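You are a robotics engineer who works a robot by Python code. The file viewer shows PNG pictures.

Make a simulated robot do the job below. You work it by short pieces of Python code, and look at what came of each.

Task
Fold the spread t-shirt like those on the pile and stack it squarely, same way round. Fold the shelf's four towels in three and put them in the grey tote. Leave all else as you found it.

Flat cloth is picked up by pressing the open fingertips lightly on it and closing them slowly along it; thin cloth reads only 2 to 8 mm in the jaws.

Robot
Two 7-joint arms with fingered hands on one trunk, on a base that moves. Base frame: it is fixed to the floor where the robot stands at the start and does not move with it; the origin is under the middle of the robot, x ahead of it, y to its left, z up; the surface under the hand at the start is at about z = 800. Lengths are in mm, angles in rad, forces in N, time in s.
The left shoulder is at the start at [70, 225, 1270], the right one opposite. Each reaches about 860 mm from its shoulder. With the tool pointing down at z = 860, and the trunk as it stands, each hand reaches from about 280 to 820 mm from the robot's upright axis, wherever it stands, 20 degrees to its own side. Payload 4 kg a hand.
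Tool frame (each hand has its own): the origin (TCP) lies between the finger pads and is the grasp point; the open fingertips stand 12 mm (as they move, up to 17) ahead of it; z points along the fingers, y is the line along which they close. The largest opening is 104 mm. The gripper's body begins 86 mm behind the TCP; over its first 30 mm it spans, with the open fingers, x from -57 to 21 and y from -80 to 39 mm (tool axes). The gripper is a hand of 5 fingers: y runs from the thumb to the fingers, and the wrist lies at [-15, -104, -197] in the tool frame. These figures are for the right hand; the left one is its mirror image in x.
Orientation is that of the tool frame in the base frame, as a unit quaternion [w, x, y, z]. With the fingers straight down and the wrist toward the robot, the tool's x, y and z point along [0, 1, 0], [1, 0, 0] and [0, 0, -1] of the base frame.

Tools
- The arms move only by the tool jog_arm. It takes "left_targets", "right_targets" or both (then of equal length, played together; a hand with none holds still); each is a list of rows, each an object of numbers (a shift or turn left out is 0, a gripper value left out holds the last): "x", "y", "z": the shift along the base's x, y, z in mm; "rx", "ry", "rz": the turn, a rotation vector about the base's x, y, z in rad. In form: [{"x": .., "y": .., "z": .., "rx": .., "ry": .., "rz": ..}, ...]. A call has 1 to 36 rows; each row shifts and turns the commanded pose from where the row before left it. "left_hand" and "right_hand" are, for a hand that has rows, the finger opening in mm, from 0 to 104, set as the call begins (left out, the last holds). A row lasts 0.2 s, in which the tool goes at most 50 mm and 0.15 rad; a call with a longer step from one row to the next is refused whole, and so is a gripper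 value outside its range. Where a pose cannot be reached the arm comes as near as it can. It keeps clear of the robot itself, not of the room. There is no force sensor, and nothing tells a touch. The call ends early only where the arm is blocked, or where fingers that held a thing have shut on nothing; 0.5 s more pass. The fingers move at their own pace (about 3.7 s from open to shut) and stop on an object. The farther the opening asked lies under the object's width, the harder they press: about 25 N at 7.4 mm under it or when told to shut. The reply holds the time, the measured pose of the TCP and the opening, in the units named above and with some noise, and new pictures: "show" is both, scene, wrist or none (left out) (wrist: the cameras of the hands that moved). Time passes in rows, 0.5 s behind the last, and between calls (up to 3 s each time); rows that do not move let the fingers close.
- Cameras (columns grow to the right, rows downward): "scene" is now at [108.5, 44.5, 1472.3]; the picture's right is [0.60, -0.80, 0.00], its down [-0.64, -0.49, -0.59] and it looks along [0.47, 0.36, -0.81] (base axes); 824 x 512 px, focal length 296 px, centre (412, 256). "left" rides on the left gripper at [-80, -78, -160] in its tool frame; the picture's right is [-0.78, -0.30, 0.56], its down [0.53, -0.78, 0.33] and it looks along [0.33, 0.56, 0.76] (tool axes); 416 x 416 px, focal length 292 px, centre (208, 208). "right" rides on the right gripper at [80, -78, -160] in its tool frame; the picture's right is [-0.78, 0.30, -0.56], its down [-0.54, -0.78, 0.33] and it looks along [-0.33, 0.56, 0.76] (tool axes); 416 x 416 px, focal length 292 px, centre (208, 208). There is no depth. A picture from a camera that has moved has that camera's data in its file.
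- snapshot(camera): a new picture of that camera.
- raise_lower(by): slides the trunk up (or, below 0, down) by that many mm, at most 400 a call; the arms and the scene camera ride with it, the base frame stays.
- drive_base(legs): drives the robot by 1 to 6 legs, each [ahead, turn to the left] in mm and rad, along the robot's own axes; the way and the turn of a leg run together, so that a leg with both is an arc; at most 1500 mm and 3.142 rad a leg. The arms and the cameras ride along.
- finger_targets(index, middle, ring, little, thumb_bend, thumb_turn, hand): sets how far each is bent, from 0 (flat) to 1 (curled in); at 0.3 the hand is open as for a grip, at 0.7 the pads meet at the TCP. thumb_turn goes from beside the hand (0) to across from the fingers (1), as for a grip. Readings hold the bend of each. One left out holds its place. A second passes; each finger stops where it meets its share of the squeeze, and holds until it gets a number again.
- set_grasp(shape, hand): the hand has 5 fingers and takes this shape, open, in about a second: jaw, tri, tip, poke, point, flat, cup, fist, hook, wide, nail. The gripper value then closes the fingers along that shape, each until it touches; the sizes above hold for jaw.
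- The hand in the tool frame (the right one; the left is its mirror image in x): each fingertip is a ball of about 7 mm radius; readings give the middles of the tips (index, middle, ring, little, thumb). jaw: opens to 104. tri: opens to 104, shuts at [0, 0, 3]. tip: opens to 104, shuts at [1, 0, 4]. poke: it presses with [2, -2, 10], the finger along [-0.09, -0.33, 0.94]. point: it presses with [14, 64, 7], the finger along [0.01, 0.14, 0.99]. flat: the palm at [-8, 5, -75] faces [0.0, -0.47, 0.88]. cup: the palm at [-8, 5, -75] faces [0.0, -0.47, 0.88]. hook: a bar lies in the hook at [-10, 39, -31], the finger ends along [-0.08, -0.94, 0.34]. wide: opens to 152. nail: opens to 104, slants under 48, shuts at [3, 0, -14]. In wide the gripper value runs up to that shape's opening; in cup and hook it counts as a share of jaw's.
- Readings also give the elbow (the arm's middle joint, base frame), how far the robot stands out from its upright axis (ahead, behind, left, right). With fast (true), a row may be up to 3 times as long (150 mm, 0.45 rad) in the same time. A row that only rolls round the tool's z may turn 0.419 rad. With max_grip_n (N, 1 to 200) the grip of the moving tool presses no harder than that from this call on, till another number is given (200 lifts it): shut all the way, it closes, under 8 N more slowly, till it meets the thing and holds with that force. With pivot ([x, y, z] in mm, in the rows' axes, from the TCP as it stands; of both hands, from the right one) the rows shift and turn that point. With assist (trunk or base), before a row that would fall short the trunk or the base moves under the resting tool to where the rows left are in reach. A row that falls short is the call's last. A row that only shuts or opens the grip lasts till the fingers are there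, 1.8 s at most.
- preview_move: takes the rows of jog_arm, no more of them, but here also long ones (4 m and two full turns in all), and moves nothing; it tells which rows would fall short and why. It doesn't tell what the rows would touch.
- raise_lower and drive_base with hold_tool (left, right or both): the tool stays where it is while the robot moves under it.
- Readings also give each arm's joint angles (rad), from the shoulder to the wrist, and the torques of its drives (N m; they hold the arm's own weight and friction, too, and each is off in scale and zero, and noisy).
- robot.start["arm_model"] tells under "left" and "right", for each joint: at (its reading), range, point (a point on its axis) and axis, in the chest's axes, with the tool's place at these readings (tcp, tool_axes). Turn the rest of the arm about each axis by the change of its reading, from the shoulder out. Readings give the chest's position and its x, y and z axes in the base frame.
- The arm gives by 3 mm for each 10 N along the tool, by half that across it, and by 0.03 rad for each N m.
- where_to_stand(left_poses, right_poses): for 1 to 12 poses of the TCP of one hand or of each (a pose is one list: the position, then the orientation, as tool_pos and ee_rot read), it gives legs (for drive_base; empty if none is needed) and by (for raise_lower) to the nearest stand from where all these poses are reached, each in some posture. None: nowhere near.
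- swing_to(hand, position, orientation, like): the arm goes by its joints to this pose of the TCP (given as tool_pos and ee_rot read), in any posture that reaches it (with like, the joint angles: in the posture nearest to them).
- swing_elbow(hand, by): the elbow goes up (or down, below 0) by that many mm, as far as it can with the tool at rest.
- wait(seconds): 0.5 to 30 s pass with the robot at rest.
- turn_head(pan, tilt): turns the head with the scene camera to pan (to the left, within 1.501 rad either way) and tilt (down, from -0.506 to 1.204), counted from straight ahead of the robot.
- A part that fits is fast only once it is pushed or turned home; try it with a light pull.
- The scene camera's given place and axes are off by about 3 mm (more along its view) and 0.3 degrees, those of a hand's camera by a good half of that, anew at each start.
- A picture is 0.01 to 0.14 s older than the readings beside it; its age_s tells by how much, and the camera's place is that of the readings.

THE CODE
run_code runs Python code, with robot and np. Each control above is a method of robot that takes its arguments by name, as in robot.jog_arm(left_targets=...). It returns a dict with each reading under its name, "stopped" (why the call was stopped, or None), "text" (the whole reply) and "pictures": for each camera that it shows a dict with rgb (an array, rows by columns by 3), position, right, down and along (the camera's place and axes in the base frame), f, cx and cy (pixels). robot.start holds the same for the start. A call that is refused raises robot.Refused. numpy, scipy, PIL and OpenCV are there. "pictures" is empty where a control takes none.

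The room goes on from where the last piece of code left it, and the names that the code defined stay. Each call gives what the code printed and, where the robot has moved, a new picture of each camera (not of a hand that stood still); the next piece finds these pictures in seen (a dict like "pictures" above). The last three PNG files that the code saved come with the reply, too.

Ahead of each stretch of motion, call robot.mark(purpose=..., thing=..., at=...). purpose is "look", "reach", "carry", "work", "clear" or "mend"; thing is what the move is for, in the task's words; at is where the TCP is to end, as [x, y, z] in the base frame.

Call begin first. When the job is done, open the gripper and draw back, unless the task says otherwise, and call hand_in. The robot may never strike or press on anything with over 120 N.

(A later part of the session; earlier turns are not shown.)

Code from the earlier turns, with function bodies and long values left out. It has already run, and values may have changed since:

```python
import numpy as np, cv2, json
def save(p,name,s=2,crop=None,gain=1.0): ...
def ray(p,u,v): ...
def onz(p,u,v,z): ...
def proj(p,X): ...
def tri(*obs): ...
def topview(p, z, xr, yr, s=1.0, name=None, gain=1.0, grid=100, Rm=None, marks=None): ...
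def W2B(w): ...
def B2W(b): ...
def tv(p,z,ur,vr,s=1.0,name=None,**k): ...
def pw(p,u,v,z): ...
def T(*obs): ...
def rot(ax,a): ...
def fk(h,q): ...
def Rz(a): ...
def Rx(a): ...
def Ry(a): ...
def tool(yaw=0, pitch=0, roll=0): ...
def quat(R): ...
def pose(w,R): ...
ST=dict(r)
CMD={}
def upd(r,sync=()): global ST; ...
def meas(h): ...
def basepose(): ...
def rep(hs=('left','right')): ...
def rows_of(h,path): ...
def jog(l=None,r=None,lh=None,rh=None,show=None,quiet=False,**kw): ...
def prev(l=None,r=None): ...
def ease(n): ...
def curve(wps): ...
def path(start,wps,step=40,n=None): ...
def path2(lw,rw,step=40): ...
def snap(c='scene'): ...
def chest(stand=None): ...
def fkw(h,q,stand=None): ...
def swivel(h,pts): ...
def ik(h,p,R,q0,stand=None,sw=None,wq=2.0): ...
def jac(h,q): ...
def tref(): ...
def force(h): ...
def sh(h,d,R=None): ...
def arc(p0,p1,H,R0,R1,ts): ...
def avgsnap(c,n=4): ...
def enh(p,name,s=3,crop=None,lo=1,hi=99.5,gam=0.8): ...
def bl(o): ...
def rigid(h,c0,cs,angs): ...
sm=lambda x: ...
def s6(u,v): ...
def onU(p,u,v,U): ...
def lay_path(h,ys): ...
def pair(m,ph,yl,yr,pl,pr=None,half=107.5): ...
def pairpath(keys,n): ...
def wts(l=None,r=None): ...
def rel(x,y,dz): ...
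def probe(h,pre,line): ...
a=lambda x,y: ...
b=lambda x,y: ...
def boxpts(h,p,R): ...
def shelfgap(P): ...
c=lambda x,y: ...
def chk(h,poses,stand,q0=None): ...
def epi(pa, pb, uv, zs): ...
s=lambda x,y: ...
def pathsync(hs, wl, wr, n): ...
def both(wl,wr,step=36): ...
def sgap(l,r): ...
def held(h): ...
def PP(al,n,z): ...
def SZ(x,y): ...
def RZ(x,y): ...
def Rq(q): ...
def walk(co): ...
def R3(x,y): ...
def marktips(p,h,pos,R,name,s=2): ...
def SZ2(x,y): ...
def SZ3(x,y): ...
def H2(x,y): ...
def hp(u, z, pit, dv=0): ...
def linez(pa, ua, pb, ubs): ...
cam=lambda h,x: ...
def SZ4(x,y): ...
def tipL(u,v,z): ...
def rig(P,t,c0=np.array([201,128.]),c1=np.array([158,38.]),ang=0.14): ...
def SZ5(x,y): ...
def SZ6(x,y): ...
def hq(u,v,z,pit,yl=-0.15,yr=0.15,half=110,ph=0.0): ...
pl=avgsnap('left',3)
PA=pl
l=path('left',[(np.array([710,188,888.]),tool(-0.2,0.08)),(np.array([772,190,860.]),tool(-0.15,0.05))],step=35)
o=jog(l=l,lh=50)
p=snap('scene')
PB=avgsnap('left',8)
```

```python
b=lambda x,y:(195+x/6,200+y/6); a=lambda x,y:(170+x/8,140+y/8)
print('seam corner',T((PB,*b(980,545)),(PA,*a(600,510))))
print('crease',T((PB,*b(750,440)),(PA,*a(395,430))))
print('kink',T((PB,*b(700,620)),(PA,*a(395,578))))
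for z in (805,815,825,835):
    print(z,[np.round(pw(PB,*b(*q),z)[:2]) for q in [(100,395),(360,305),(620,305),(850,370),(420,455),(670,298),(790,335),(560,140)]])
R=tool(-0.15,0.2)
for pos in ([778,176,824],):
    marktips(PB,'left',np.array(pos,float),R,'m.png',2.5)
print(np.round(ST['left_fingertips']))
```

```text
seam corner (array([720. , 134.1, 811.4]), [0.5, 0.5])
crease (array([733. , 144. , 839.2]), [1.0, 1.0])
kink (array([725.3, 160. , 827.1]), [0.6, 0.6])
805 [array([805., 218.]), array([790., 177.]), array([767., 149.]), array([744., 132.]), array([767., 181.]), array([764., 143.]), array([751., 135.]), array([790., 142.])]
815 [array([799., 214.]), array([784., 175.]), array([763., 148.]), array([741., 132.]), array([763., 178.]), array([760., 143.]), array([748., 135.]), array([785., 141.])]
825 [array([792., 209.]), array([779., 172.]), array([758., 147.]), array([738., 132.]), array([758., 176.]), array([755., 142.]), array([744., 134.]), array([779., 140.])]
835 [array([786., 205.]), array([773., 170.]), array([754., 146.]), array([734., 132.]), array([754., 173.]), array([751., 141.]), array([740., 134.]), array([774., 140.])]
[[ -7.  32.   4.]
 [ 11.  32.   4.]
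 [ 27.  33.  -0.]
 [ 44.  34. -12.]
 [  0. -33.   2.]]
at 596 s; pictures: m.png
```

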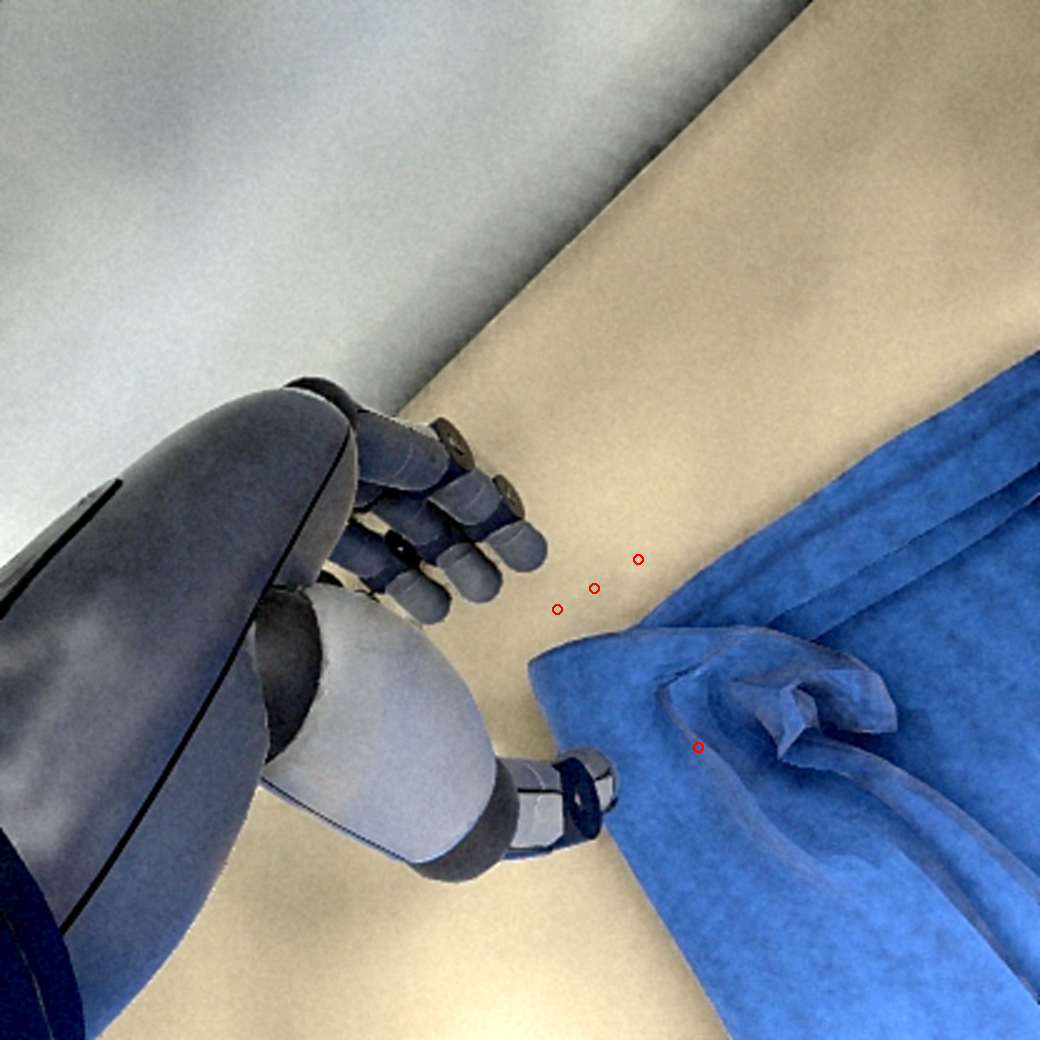

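```python
R=tool(-0.25,0.05)
robot.mark(purpose='reach',thing="t-shirt hem's left corner",at=list(W2B([774,181,818])))
l=path('left',[(np.array([774,183,838.]),R),(np.array([774,181,818.]),R)],step=18)
o=jog(l=l,quiet=True)
P1=avgsnap('left',3); enh(P1,'a.png',2.5)
o=jog(l=[CMD['left']]*2,lh=0)
print(np.round(ST['left_fingertips']),held('left'))
P2=avgsnap('left',3); enh(P2,'l.png',2.5)
```

```text
t 600.5 stop None base [ 4.87 18.24  0.  ] chest z 1196.4
  left [774.1 181.1 818.4] err [0.1 0.1 0.4] [-0.002  0.001 -0.005] w 0.0 elb [ 366.  283. 1051.] q [ 1.07  0.17 -0.77  0.58  0.76 -0.79 -0.03] tq [17.2  0.6  2.4  5.1  0.1  0.5  0.1]
[[ -7.   5.   5.]
 [  8.   4.   6.]
 [ 27.  -1.  -0.]
 [ 43.   2. -12.]
 [ -1. -11.   4.]] True
at 601 s; pictures: scene, left, a.png, l.png
```

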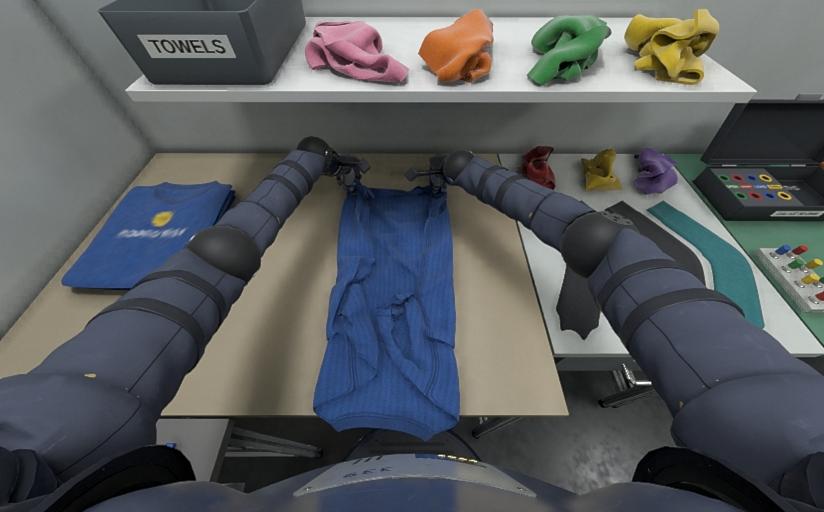

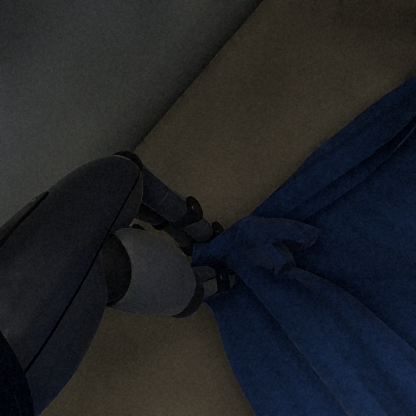

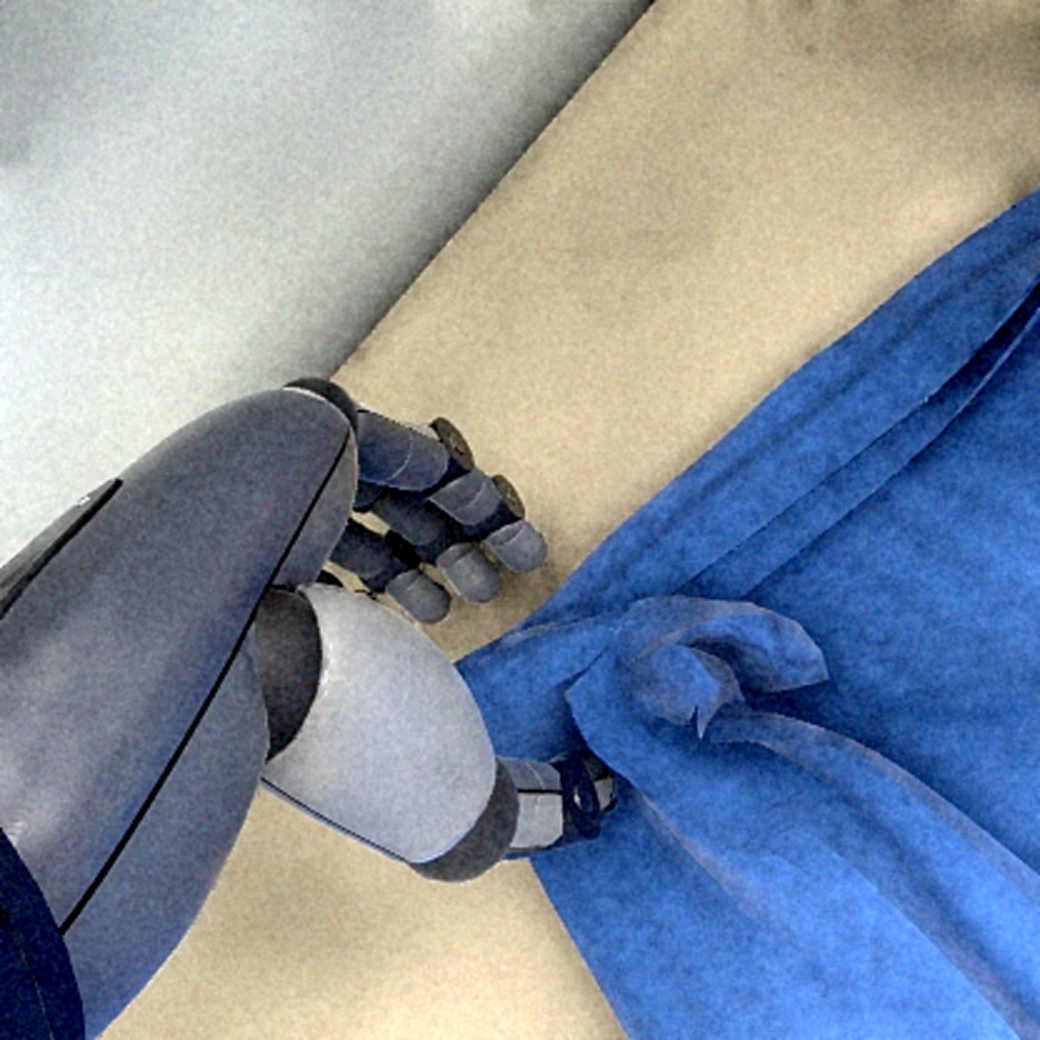

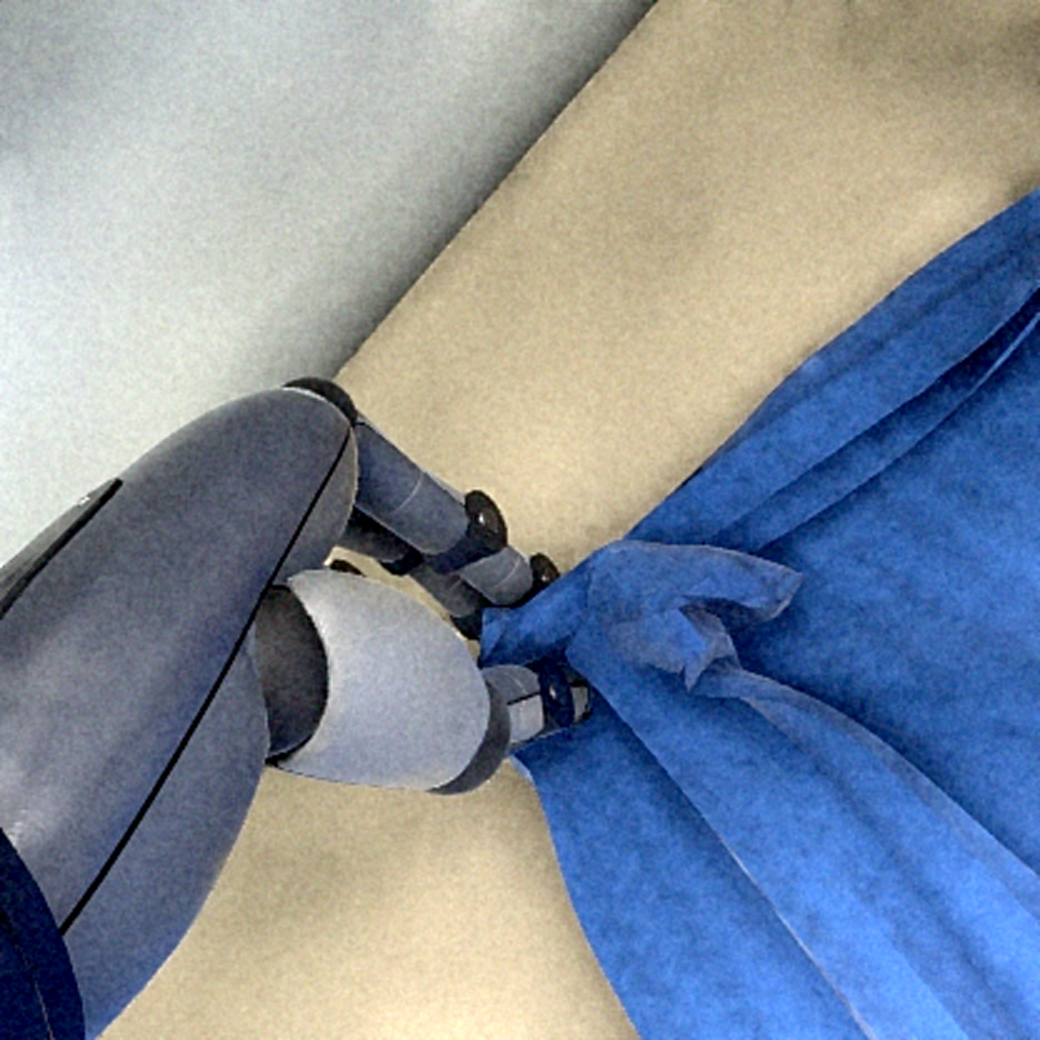

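```python
robot.mark(purpose='work',thing='t-shirt half fold',at=list(W2B([225,63,840])))
def hp(u,z,pit,yl=-0.15,yr=0.15,vl=181,vr=-51,dz=0): return (np.array([u,vl,z+dz],float),tool(yl,pit)),(np.array([u,vr,z],float),tool(yr,pit))
W=[hp(775,875,0.38,-0.2),hp(745,945,0.66),hp(692,985,0.85),hp(640,1000,0.9)]
l,r=both([w[0] for w in W],[w[1] for w in W],step=30)
print(sgap(l,r),[round(np.linalg.norm(cam('left',a)-cam('right',b))) for a,b in zip(l,r)])
o=prev(l,r); print(o['text'][:100])
if 'every row' in o['text'] and min(sgap(l,r))>12:
    o=jog(l,r); print(held('left'),held('right'))
    p=snap('scene'); save(p,'s.png',3,(250,100,550,460))
    enh(avgsnap('left',3),'l.png',2); enh(avgsnap('right',2),'r.png',2)
```

```text
[111, 107, 101, 94, 87, 78, 75, 74, 60, 55, 50, 51, 56] [114, 116, 118, 119, 121, 121, 122, 122, 123, 125, 125, 126, 126]
every row is in reach
left fingertips at the last pose, as now bent (base frame): [[529.0, 410.0, 1001.0], [525.0, 424.0, 999.0], [512.0, 442.0, 999.0], [501.0, 455.0, 1009.0], [516.0, 414.0, 988.0]]
right fingertips at the last pose, as now bent (base frame): [[613.0, 212.0, 1002.0], [619.0, 200.0, 999.0], [624.0, 178.0, 1000.0], [625.0, 160.0, 1008.0], [608.0, 202.0, 991.0]]
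every row is in reach
left fingertips at the last pose, as now bent (base frame): [[529.0, 410.0, 10
t 603.7 stop None base [ 4.87 18.24  0.  ] chest z 1196.4
  left [640.2 181.3 999.8] err [ 0.2  0.3 -0.2] [0.003 0.007 0.003] w 0.0 elb [185. 382. 920.] q [ 0.33  0.47 -0.42  1.98 -0.19 -0.66  0.71] tq [11.   3.4  3.8  5.7 -0.4  0.9 -0. ]
  right [639.9 -51.7 999.4] err [-0.1 -0.7 -0.6] [-0.001 -0.003 -0.001] w 0.0 elb [ 293. -380. 1020.] q [ 0.87  0.6  -1.23  1.91 -0.48 -1.05  1.44] tq [11.3  0.5  7.3  2.8 -0.8  0.3 -0. ]
True True
at 604 s; pictures: scene, right, left, s.png, l.png, r.png
```

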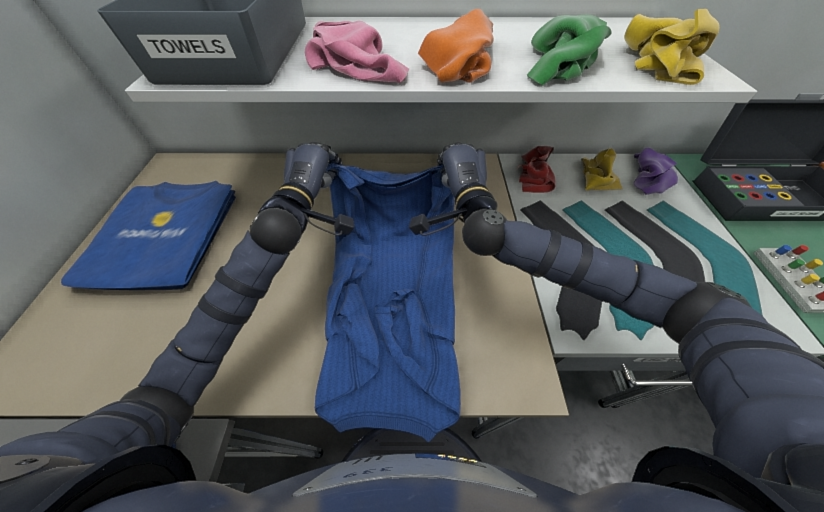

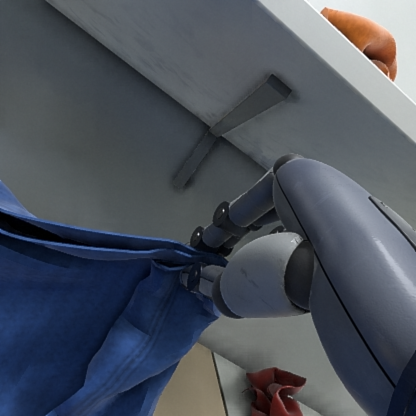

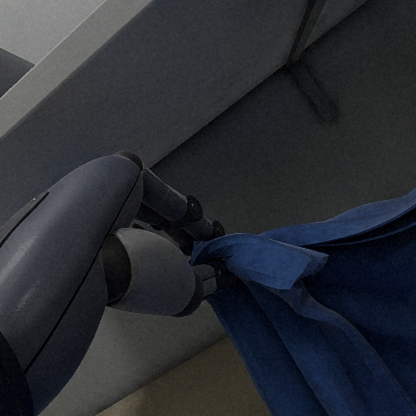

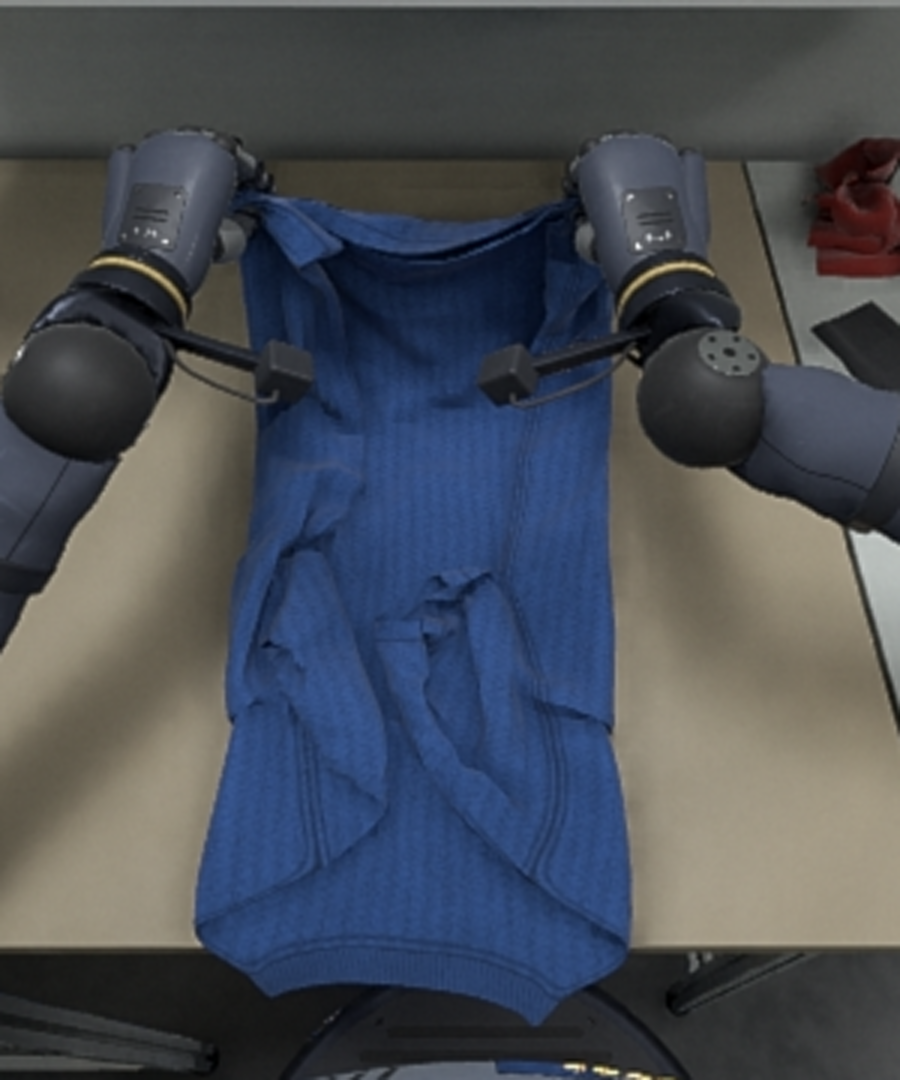

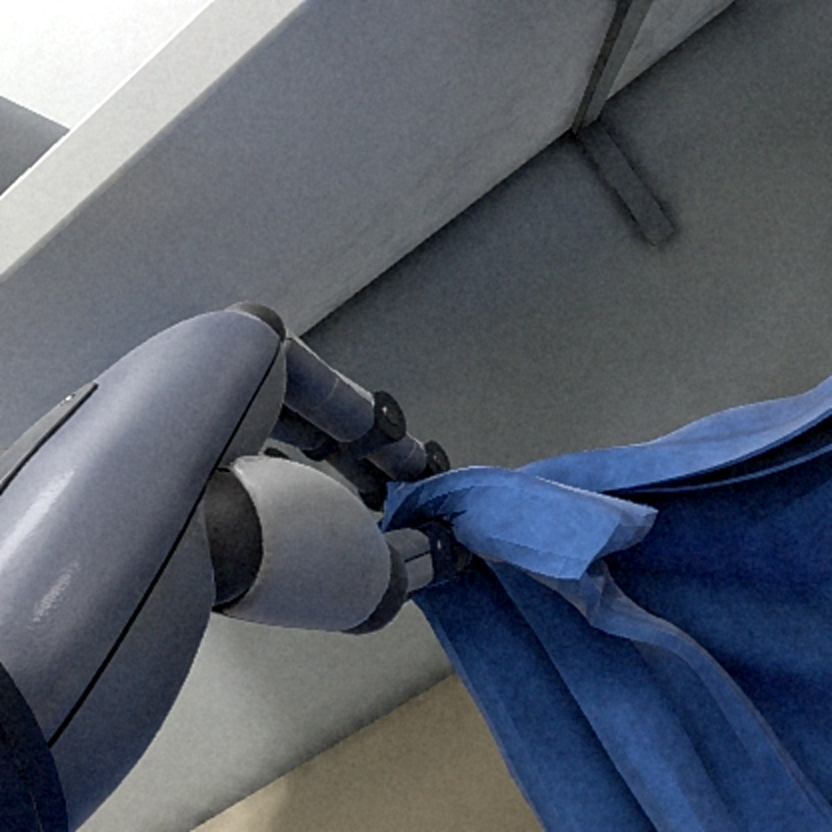

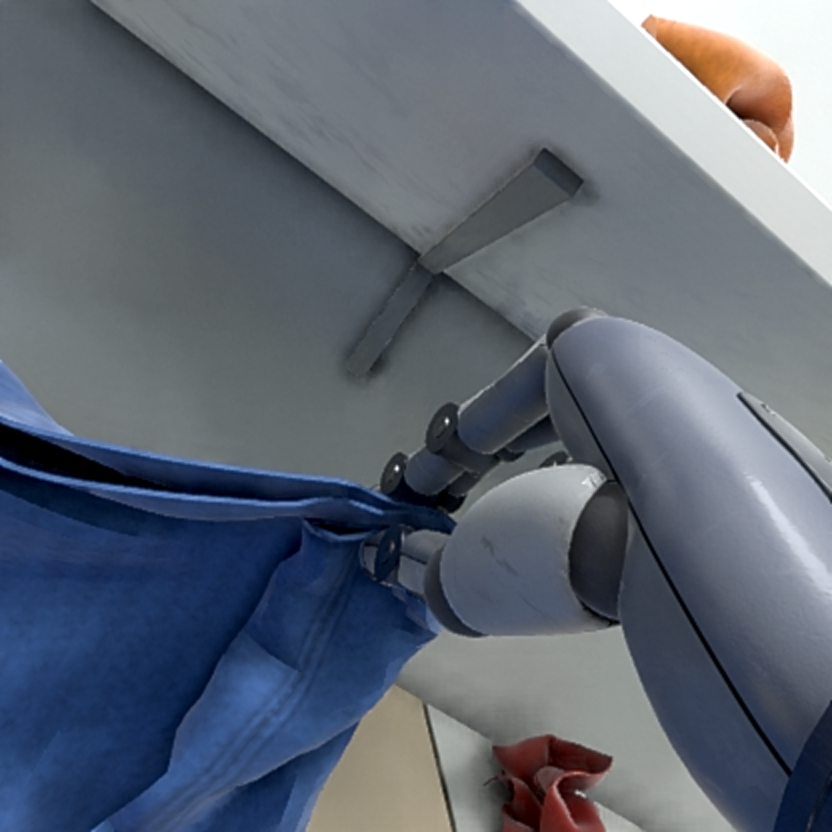

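```python
o=robot.drive_base(legs=[[-200,0]]); upd(o,('left','right')); rep()
p=o['pictures']['scene']; save(p,'s.png',3,(250,100,550,400))
tv(p,805,(100,700),(-200,320),1.5,'t.png')
```

```text
t 606.5 stop None base [-199.12   14.72    0.  ] chest z 1196.4
  left [ 437.7  183.6 1000.3] err [0. 0. 0.] [0. 0. 0.] w 0.0 elb [-19. 383. 920.] q [ 0.33  0.47 -0.42  1.97 -0.19 -0.65  0.71] tq [10.1  3.8  4.1  6.3 -0.5  0.9  0. ]
  right [ 438.6  -49.  1001. ] err [0. 0. 0.] [0. 0. 0.] w 0.0 elb [  95. -379. 1020.] q [ 0.88  0.6  -1.23  1.91 -0.47 -1.04  1.44] tq [10.9  1.   7.2  3.  -0.8  0.1 -0.1]
at 607 s; pictures: scene, right, left, s.png, t.png
```

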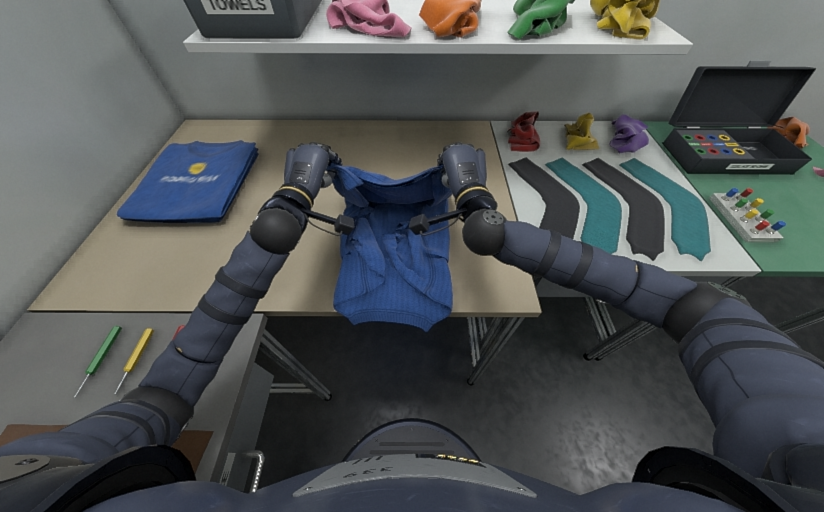

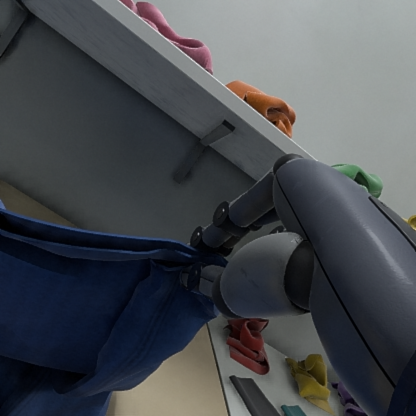

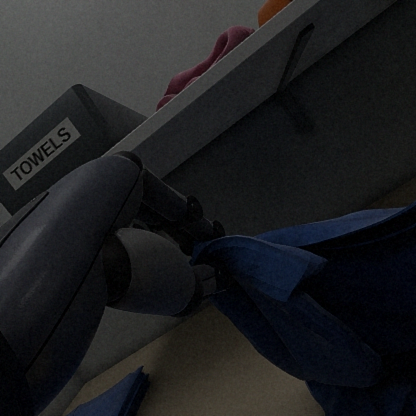

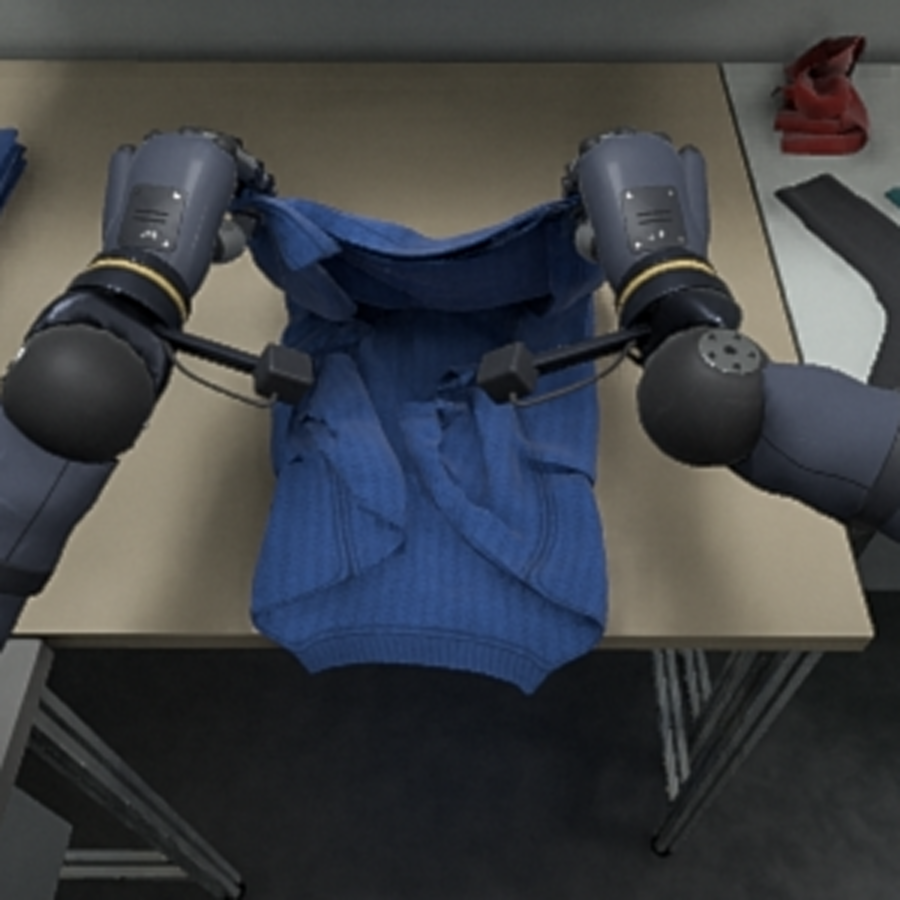

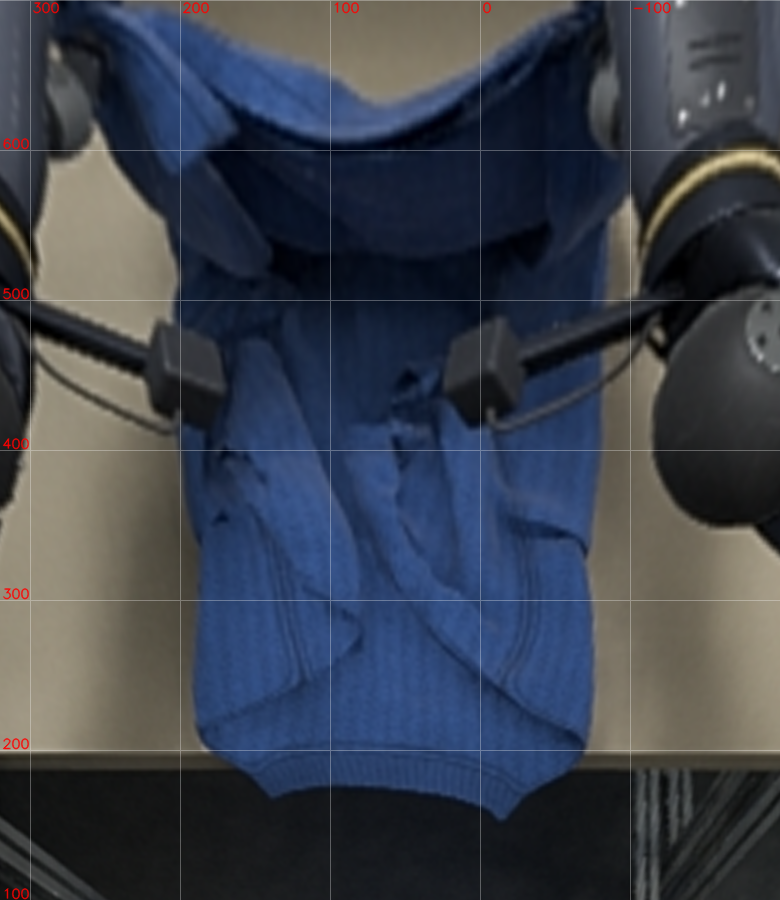

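```python
def hp2(ul,ur,z,pit,vl,vr,yl=-0.15,yr=0.15): return (np.array([ul,vl,z],float),tool(yl,pit)),(np.array([ur,vr,z],float),tool(yr,pit))
W=[hp2(352,348,967,1.05,181,-53),hp2(285,277,912,1.15,179,-54),hp2(240,230,862,1.2,176,-53),hp2(229,219,838,1.2,175,-52)]
l,r=both([w[0] for w in W],[w[1] for w in W],step=28)
print([round(np.linalg.norm(cam('left',a)-cam('right',b))) for a,b in zip(l,r)])
o=prev(l,r); print(o['text'][:100])
if 'every row' in o['text']:
    o=jog(l,r); print(held('left'),held('right'))
    p=snap('scene'); save(p,'s.png',4,(290,180,510,380))
    tv(p,825,(100,600),(-150,270),2,'t.png')
```

```text
[127, 128, 129, 129, 129, 129, 129, 128, 126, 124, 123, 122]
every row is in reach
left fingertips at the last pose, as now bent (base frame): [[153.0, 245.0, 842.0], [150.0, 260.0, 840.0], [137.0, 277.0, 836.0], [123.0, 290.0, 843.0], [144.0, 250.0, 827.0]]
right fingertips at the last pose, as now bent (base frame): [[225.0, 47.0, 841.0], [232.0, 36.0, 839.0], [237.0, 14.0, 837.0], [236.0, -5.0, 842.0], [223.0, 39.0, 828.0]]
every row is in reach
left fingertips at the last pose, as now bent (base frame): [[153.0, 245.0, 84
t 609.9 stop None base [-199.12   14.72    0.  ] chest z 1196.4
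  left [229.6 175.2 837. ] err [ 0.6  0.2 -1. ] [0.003 0.002 0.002] w 0.0 elb [-284.  219.  904.] q [-0.55 -0.06 -0.    1.88 -0.37  0.54  0.32] tq [-0.6 -0.2 -0.9  7.5  0.1  1.   0. ]
  right [219.5 -51.8 836.6] err [ 0.5  0.2 -1.4] [-0.003  0.     0.   ] w 0.0 elb [ -42. -384.  929.] q [ 0.31  0.61 -1.54  1.83 -1.59 -1.4   1.97] tq [ 5.6  1.1  3.9  4.  -0.8 -0.3 -0.1]
True True
at 610 s; pictures: scene, right, left, s.png, t.png
```

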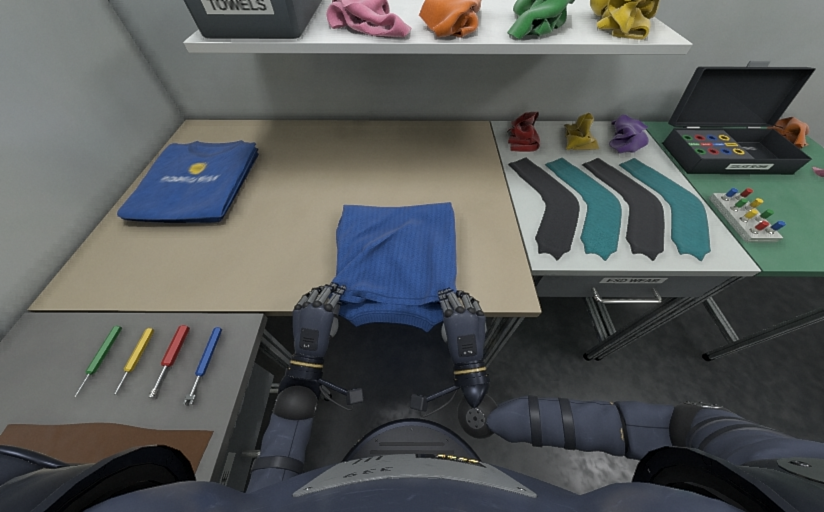

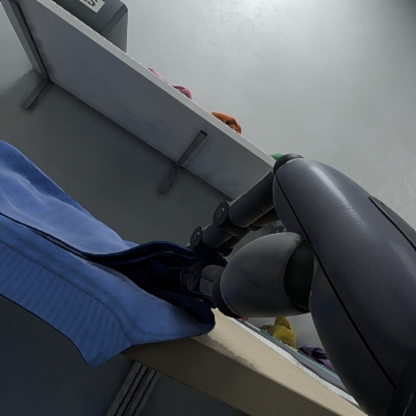

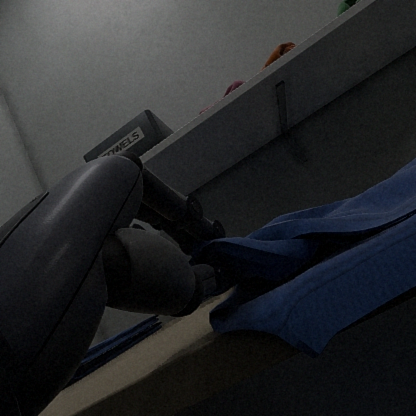

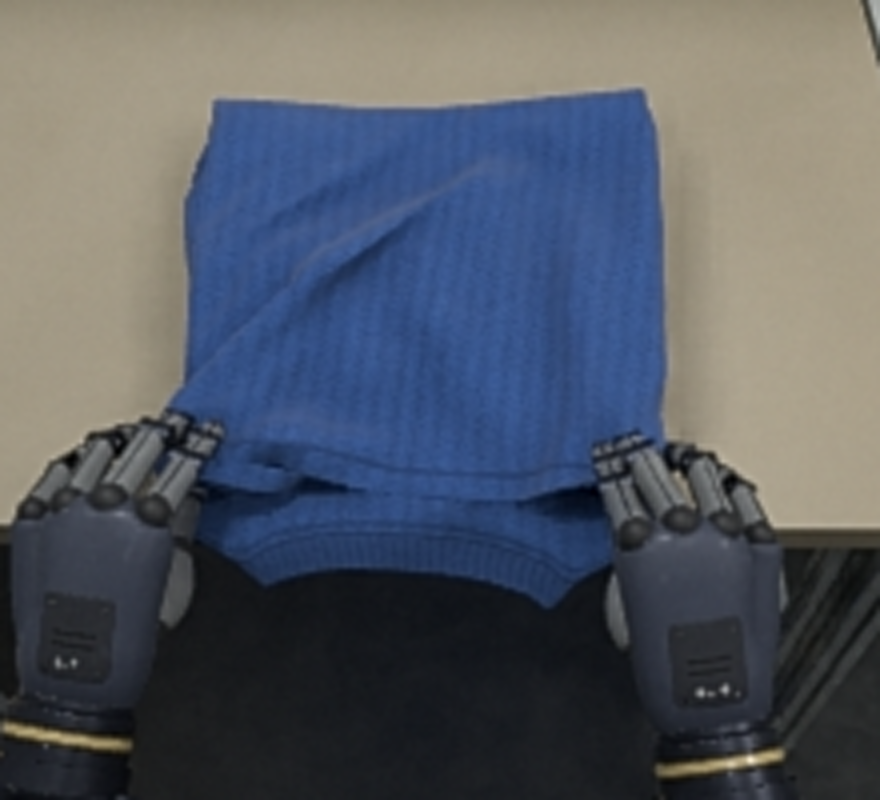

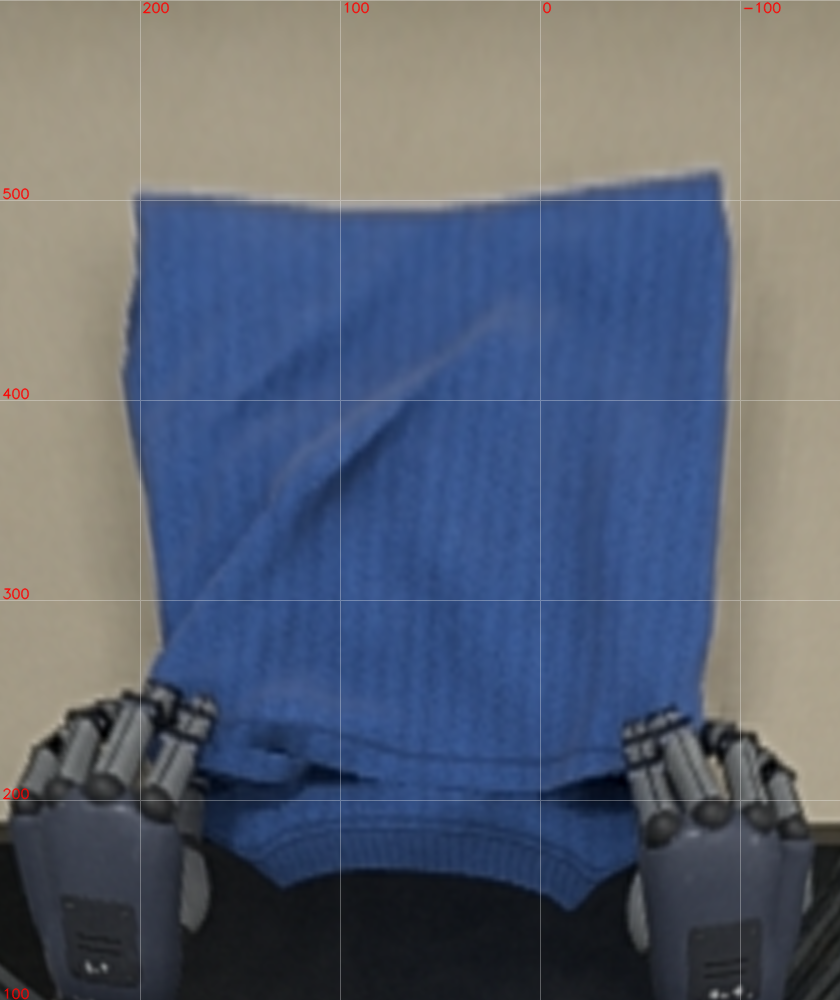

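```python
robot.mark(purpose='clear',thing='t-shirt hem',at=list(W2B([170,60,870])))
W=[hp2(224,213,838,1.2,171,-51),hp2(221,210,840,1.2,169,-51)]
o=jog([w[0] for w in W],[w[1] for w in W],quiet=True)
W=[hp2(221,210,843,1.2,169,-51),hp2(221,210,845,1.2,169,-51),hp2(221,210,845,1.2,169,-51)]
o=jog([w[0] for w in W],[w[1] for w in W],lh=26,rh=26,quiet=True)
print(np.round(ST['left_fingertips'])[[0,4]],np.round(ST['right_fingertips'])[[0,4]])
W=[hp2(200,190,843,1.17,169,-51),hp2(172,162,843,1.1,169,-51),hp2(165,160,870,1.0,168,-51)]
l,r=both([w[0] for w in W],[w[1] for w in W],step=18)
o=jog(l,r)
p=snap('scene'); save(p,'s.png',4,(290,180,510,380))
tv(p,815,(100,600),(-150,270),2,'t.png')
```

```text
[[ -6.  20.   4.]
 [ -0. -22.   3.]] [[  6.  21.   4.]
 [ -1. -22.   3.]]
t 614.3 stop None base [-199.12   14.72    0.  ] chest z 1196.1
  left [165.8 167.8 869.6] err [ 0.8 -0.2 -0.4] [-0.005  0.001  0.   ] w 27.5 elb [-353.  248.  953.] q [-0.8   0.03 -0.11  2.23 -0.26  0.23  0.21] tq [-3.6  0.1 -0.8  7.6  0.1  1.   0. ]
  right [160.6 -51.1 868.6] err [ 0.6 -0.1 -1.4] [0.    0.004 0.001] w 26.9 elb [ -69. -406.  937.] q [ 0.22  0.7  -1.56  2.17 -1.43 -1.4   1.68] tq [ 3.5  1.8  2.8  4.2 -1.  -0.1 -0. ]
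at 614 s; pictures: scene, right, left, s.png, t.png
```

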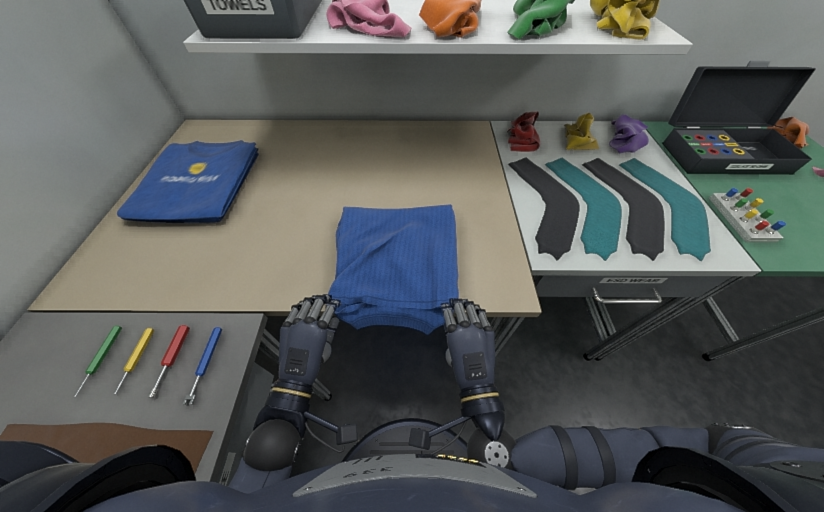

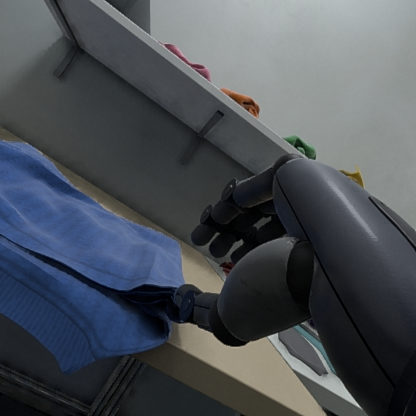

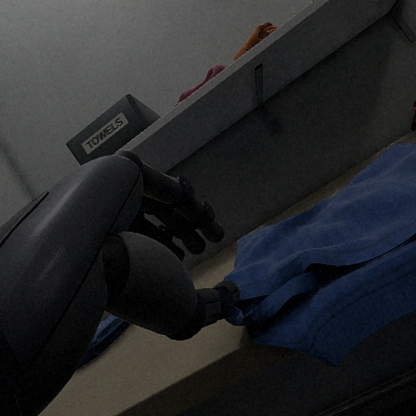

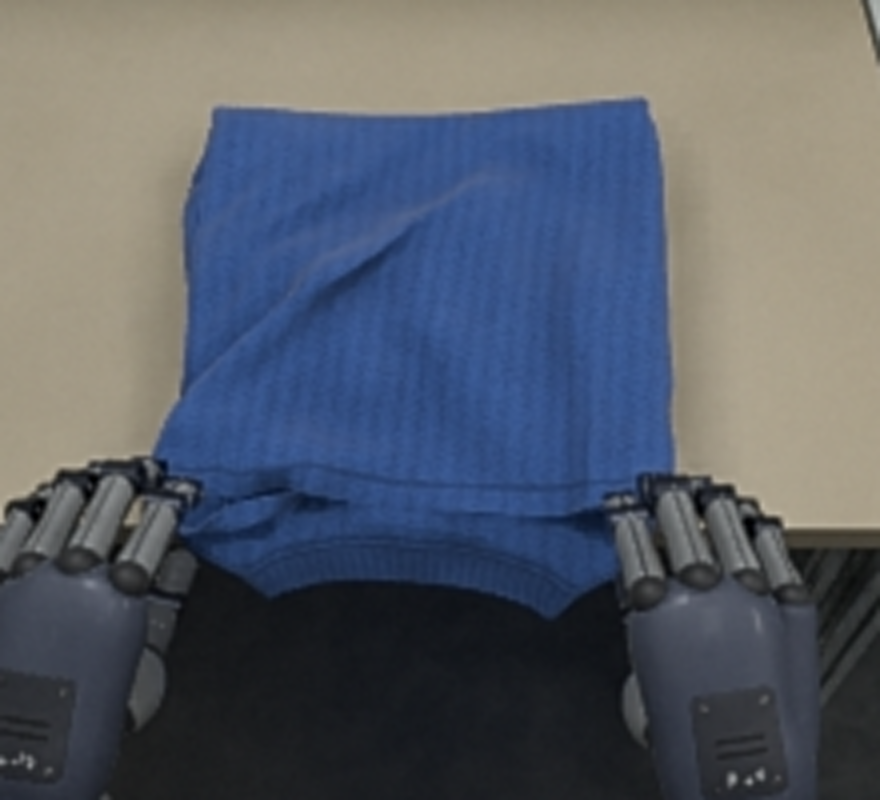

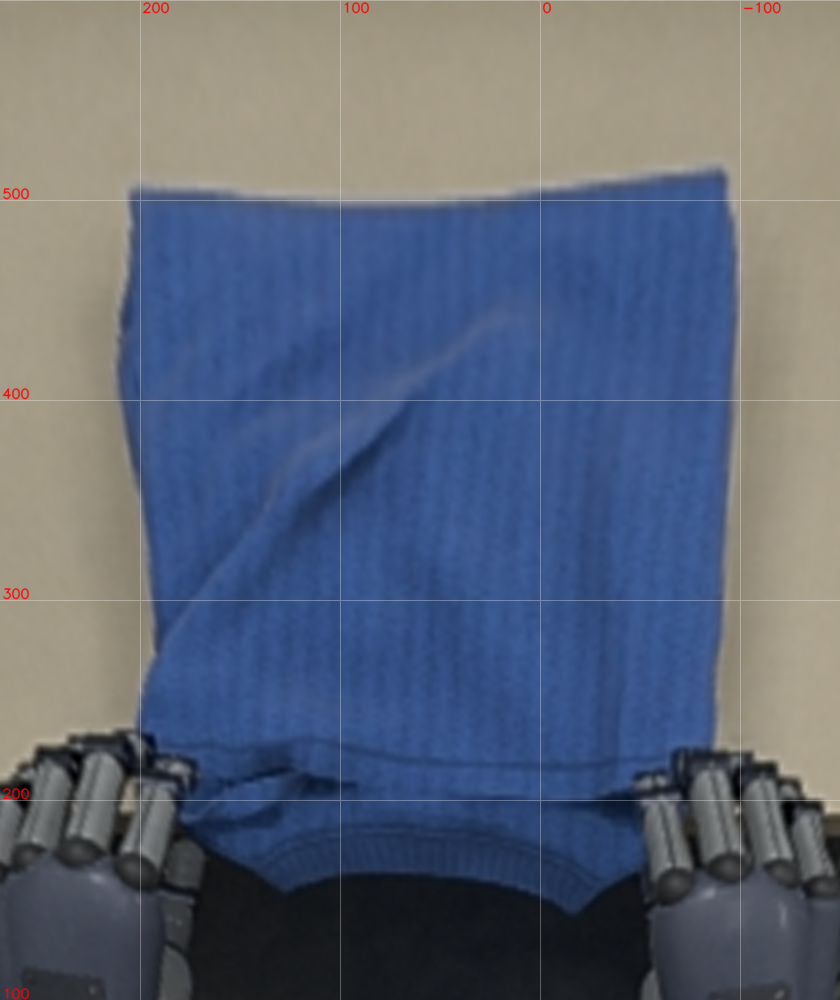

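```python
robot.mark(purpose='work',thing='t-shirt: slide to the table edge',at=list(W2B([245,47,833])))
W=[hp2(215,212,872,0.95,162,-45),hp2(268,266,862,0.9,156,-42),hp2(282,280,845,0.9,155,-42),hp2(282,280,833,0.9,155,-42)]
l,r=both([w[0] for w in W],[w[1] for w in W],step=26)
o=prev(l,r); print(o['text'][:400])
assert 'every row' in o['text']
o=jog(l,r)
```

```text
every row is in reach
left fingertips at the last pose, as now bent (base frame): [[217.0, 251.0, 845.0], [213.0, 267.0, 845.0], [207.0, 283.0, 848.0], [193.0, 295.0, 857.0], [190.0, 250.0, 814.0]]
right fingertips at the last pose, as now bent (base frame): [[285.0, 84.0, 845.0], [294.0, 69.0, 845.0], [300.0, 54.0, 848.0], [301.0, 37.0, 858.0], [266.0, 65.0, 814.0]]
every row is in reach
left fingertips at the last pose, as now bent (base frame): [[217.0, 251.0, 845.0], [213.0, 267.0, 845.0], [207.0, 283.0, 848.0], [193.0, 295.0, 857.0], [190.0, 250.0, 814.0]]
right fingertips at the last pose, as now bent (base frame): [[285.0, 84.0, 845.0], [294.0, 69.0, 845.0], [300.0, 54.0, 848.0], [301.0, 37.0, 858.0], [266.0, 65.0, 814.0]]
t 616.3 stop None base [-199.16   14.62    0.  ] chest z 1196.7
  left [282.5 154.7 833.7] err [ 0.5 -0.3  0.7] [-0.002 -0.004  0.003] w 27.4 elb [-239.  253.  885.] q [-0.39  0.05 -0.16  2.   -0.24 -0.05  0.23] tq [ 0.6 -0.7 -0.4  6.1 -0.   0.7 -0. ]
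  right [281.  -42.  833.4] err [1.  0.  0.4] [ 0.002 -0.    -0.001] w 26.6 elb [ -12. -383.  940.] q [ 0.42  0.61 -1.42  1.94 -1.1  -1.2   1.74] tq [ 6.2  2.2  4.2  3.9 -0.6 -0.2 -0.2]
at 616 s; pictures: scene, right, left
```

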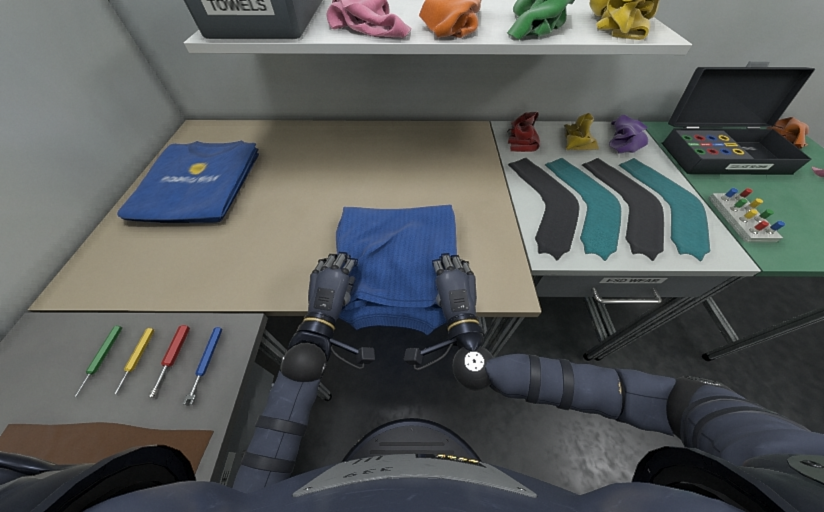

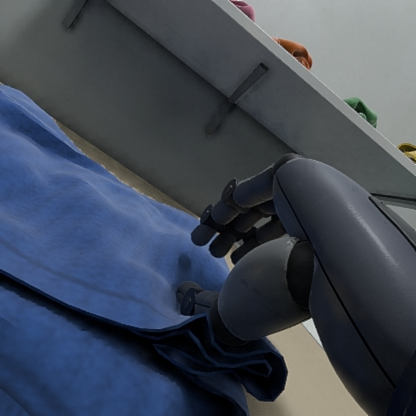

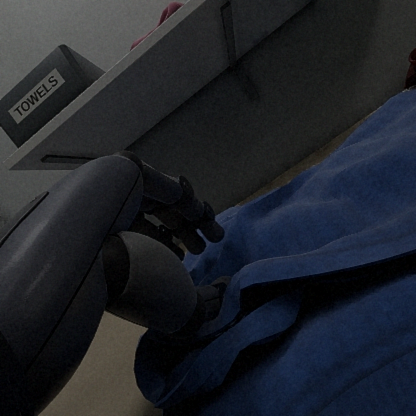

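```python
W=[hp2(282,280,831,0.9,155,-42),hp2(275,274,831,0.9,153,-44),hp2(264,264,831,0.9,150,-47),hp2(253,255,831,0.9,147,-50),hp2(247,250,831,0.9,145,-52)]
o=jog([w[0] for w in W],[w[1] for w in W])
p=snap('scene'); save(p,'s.png',4,(290,180,510,380))
tv(p,815,(100,600),(-150,270),2,'t.png')
```

```text
t 617.9 stop None base [-199.12   14.72    0.  ] chest z 1196.7
  left [248.3 145.4 832.7] err [1.3 0.4 1.7] [-0.002 -0.007  0.002] w 26.2 elb [-272.  240.  898.] q [-0.5   0.01 -0.17  2.05 -0.27  0.    0.2 ] tq [-2.6  0.2 -1.   4.8  0.  -0.2 -0. ]
  right [251.3 -51.8 831.8] err [1.3 0.2 0.8] [ 0.003 -0.002  0.001] w 26.2 elb [ -30. -394.  941.] q [ 0.35  0.65 -1.43  2.   -1.16 -1.23  1.74] tq [ 4.5  2.9  3.   3.4 -0.2 -0.1 -0.2]
at 618 s; pictures: scene, right, left, s.png, t.png
```

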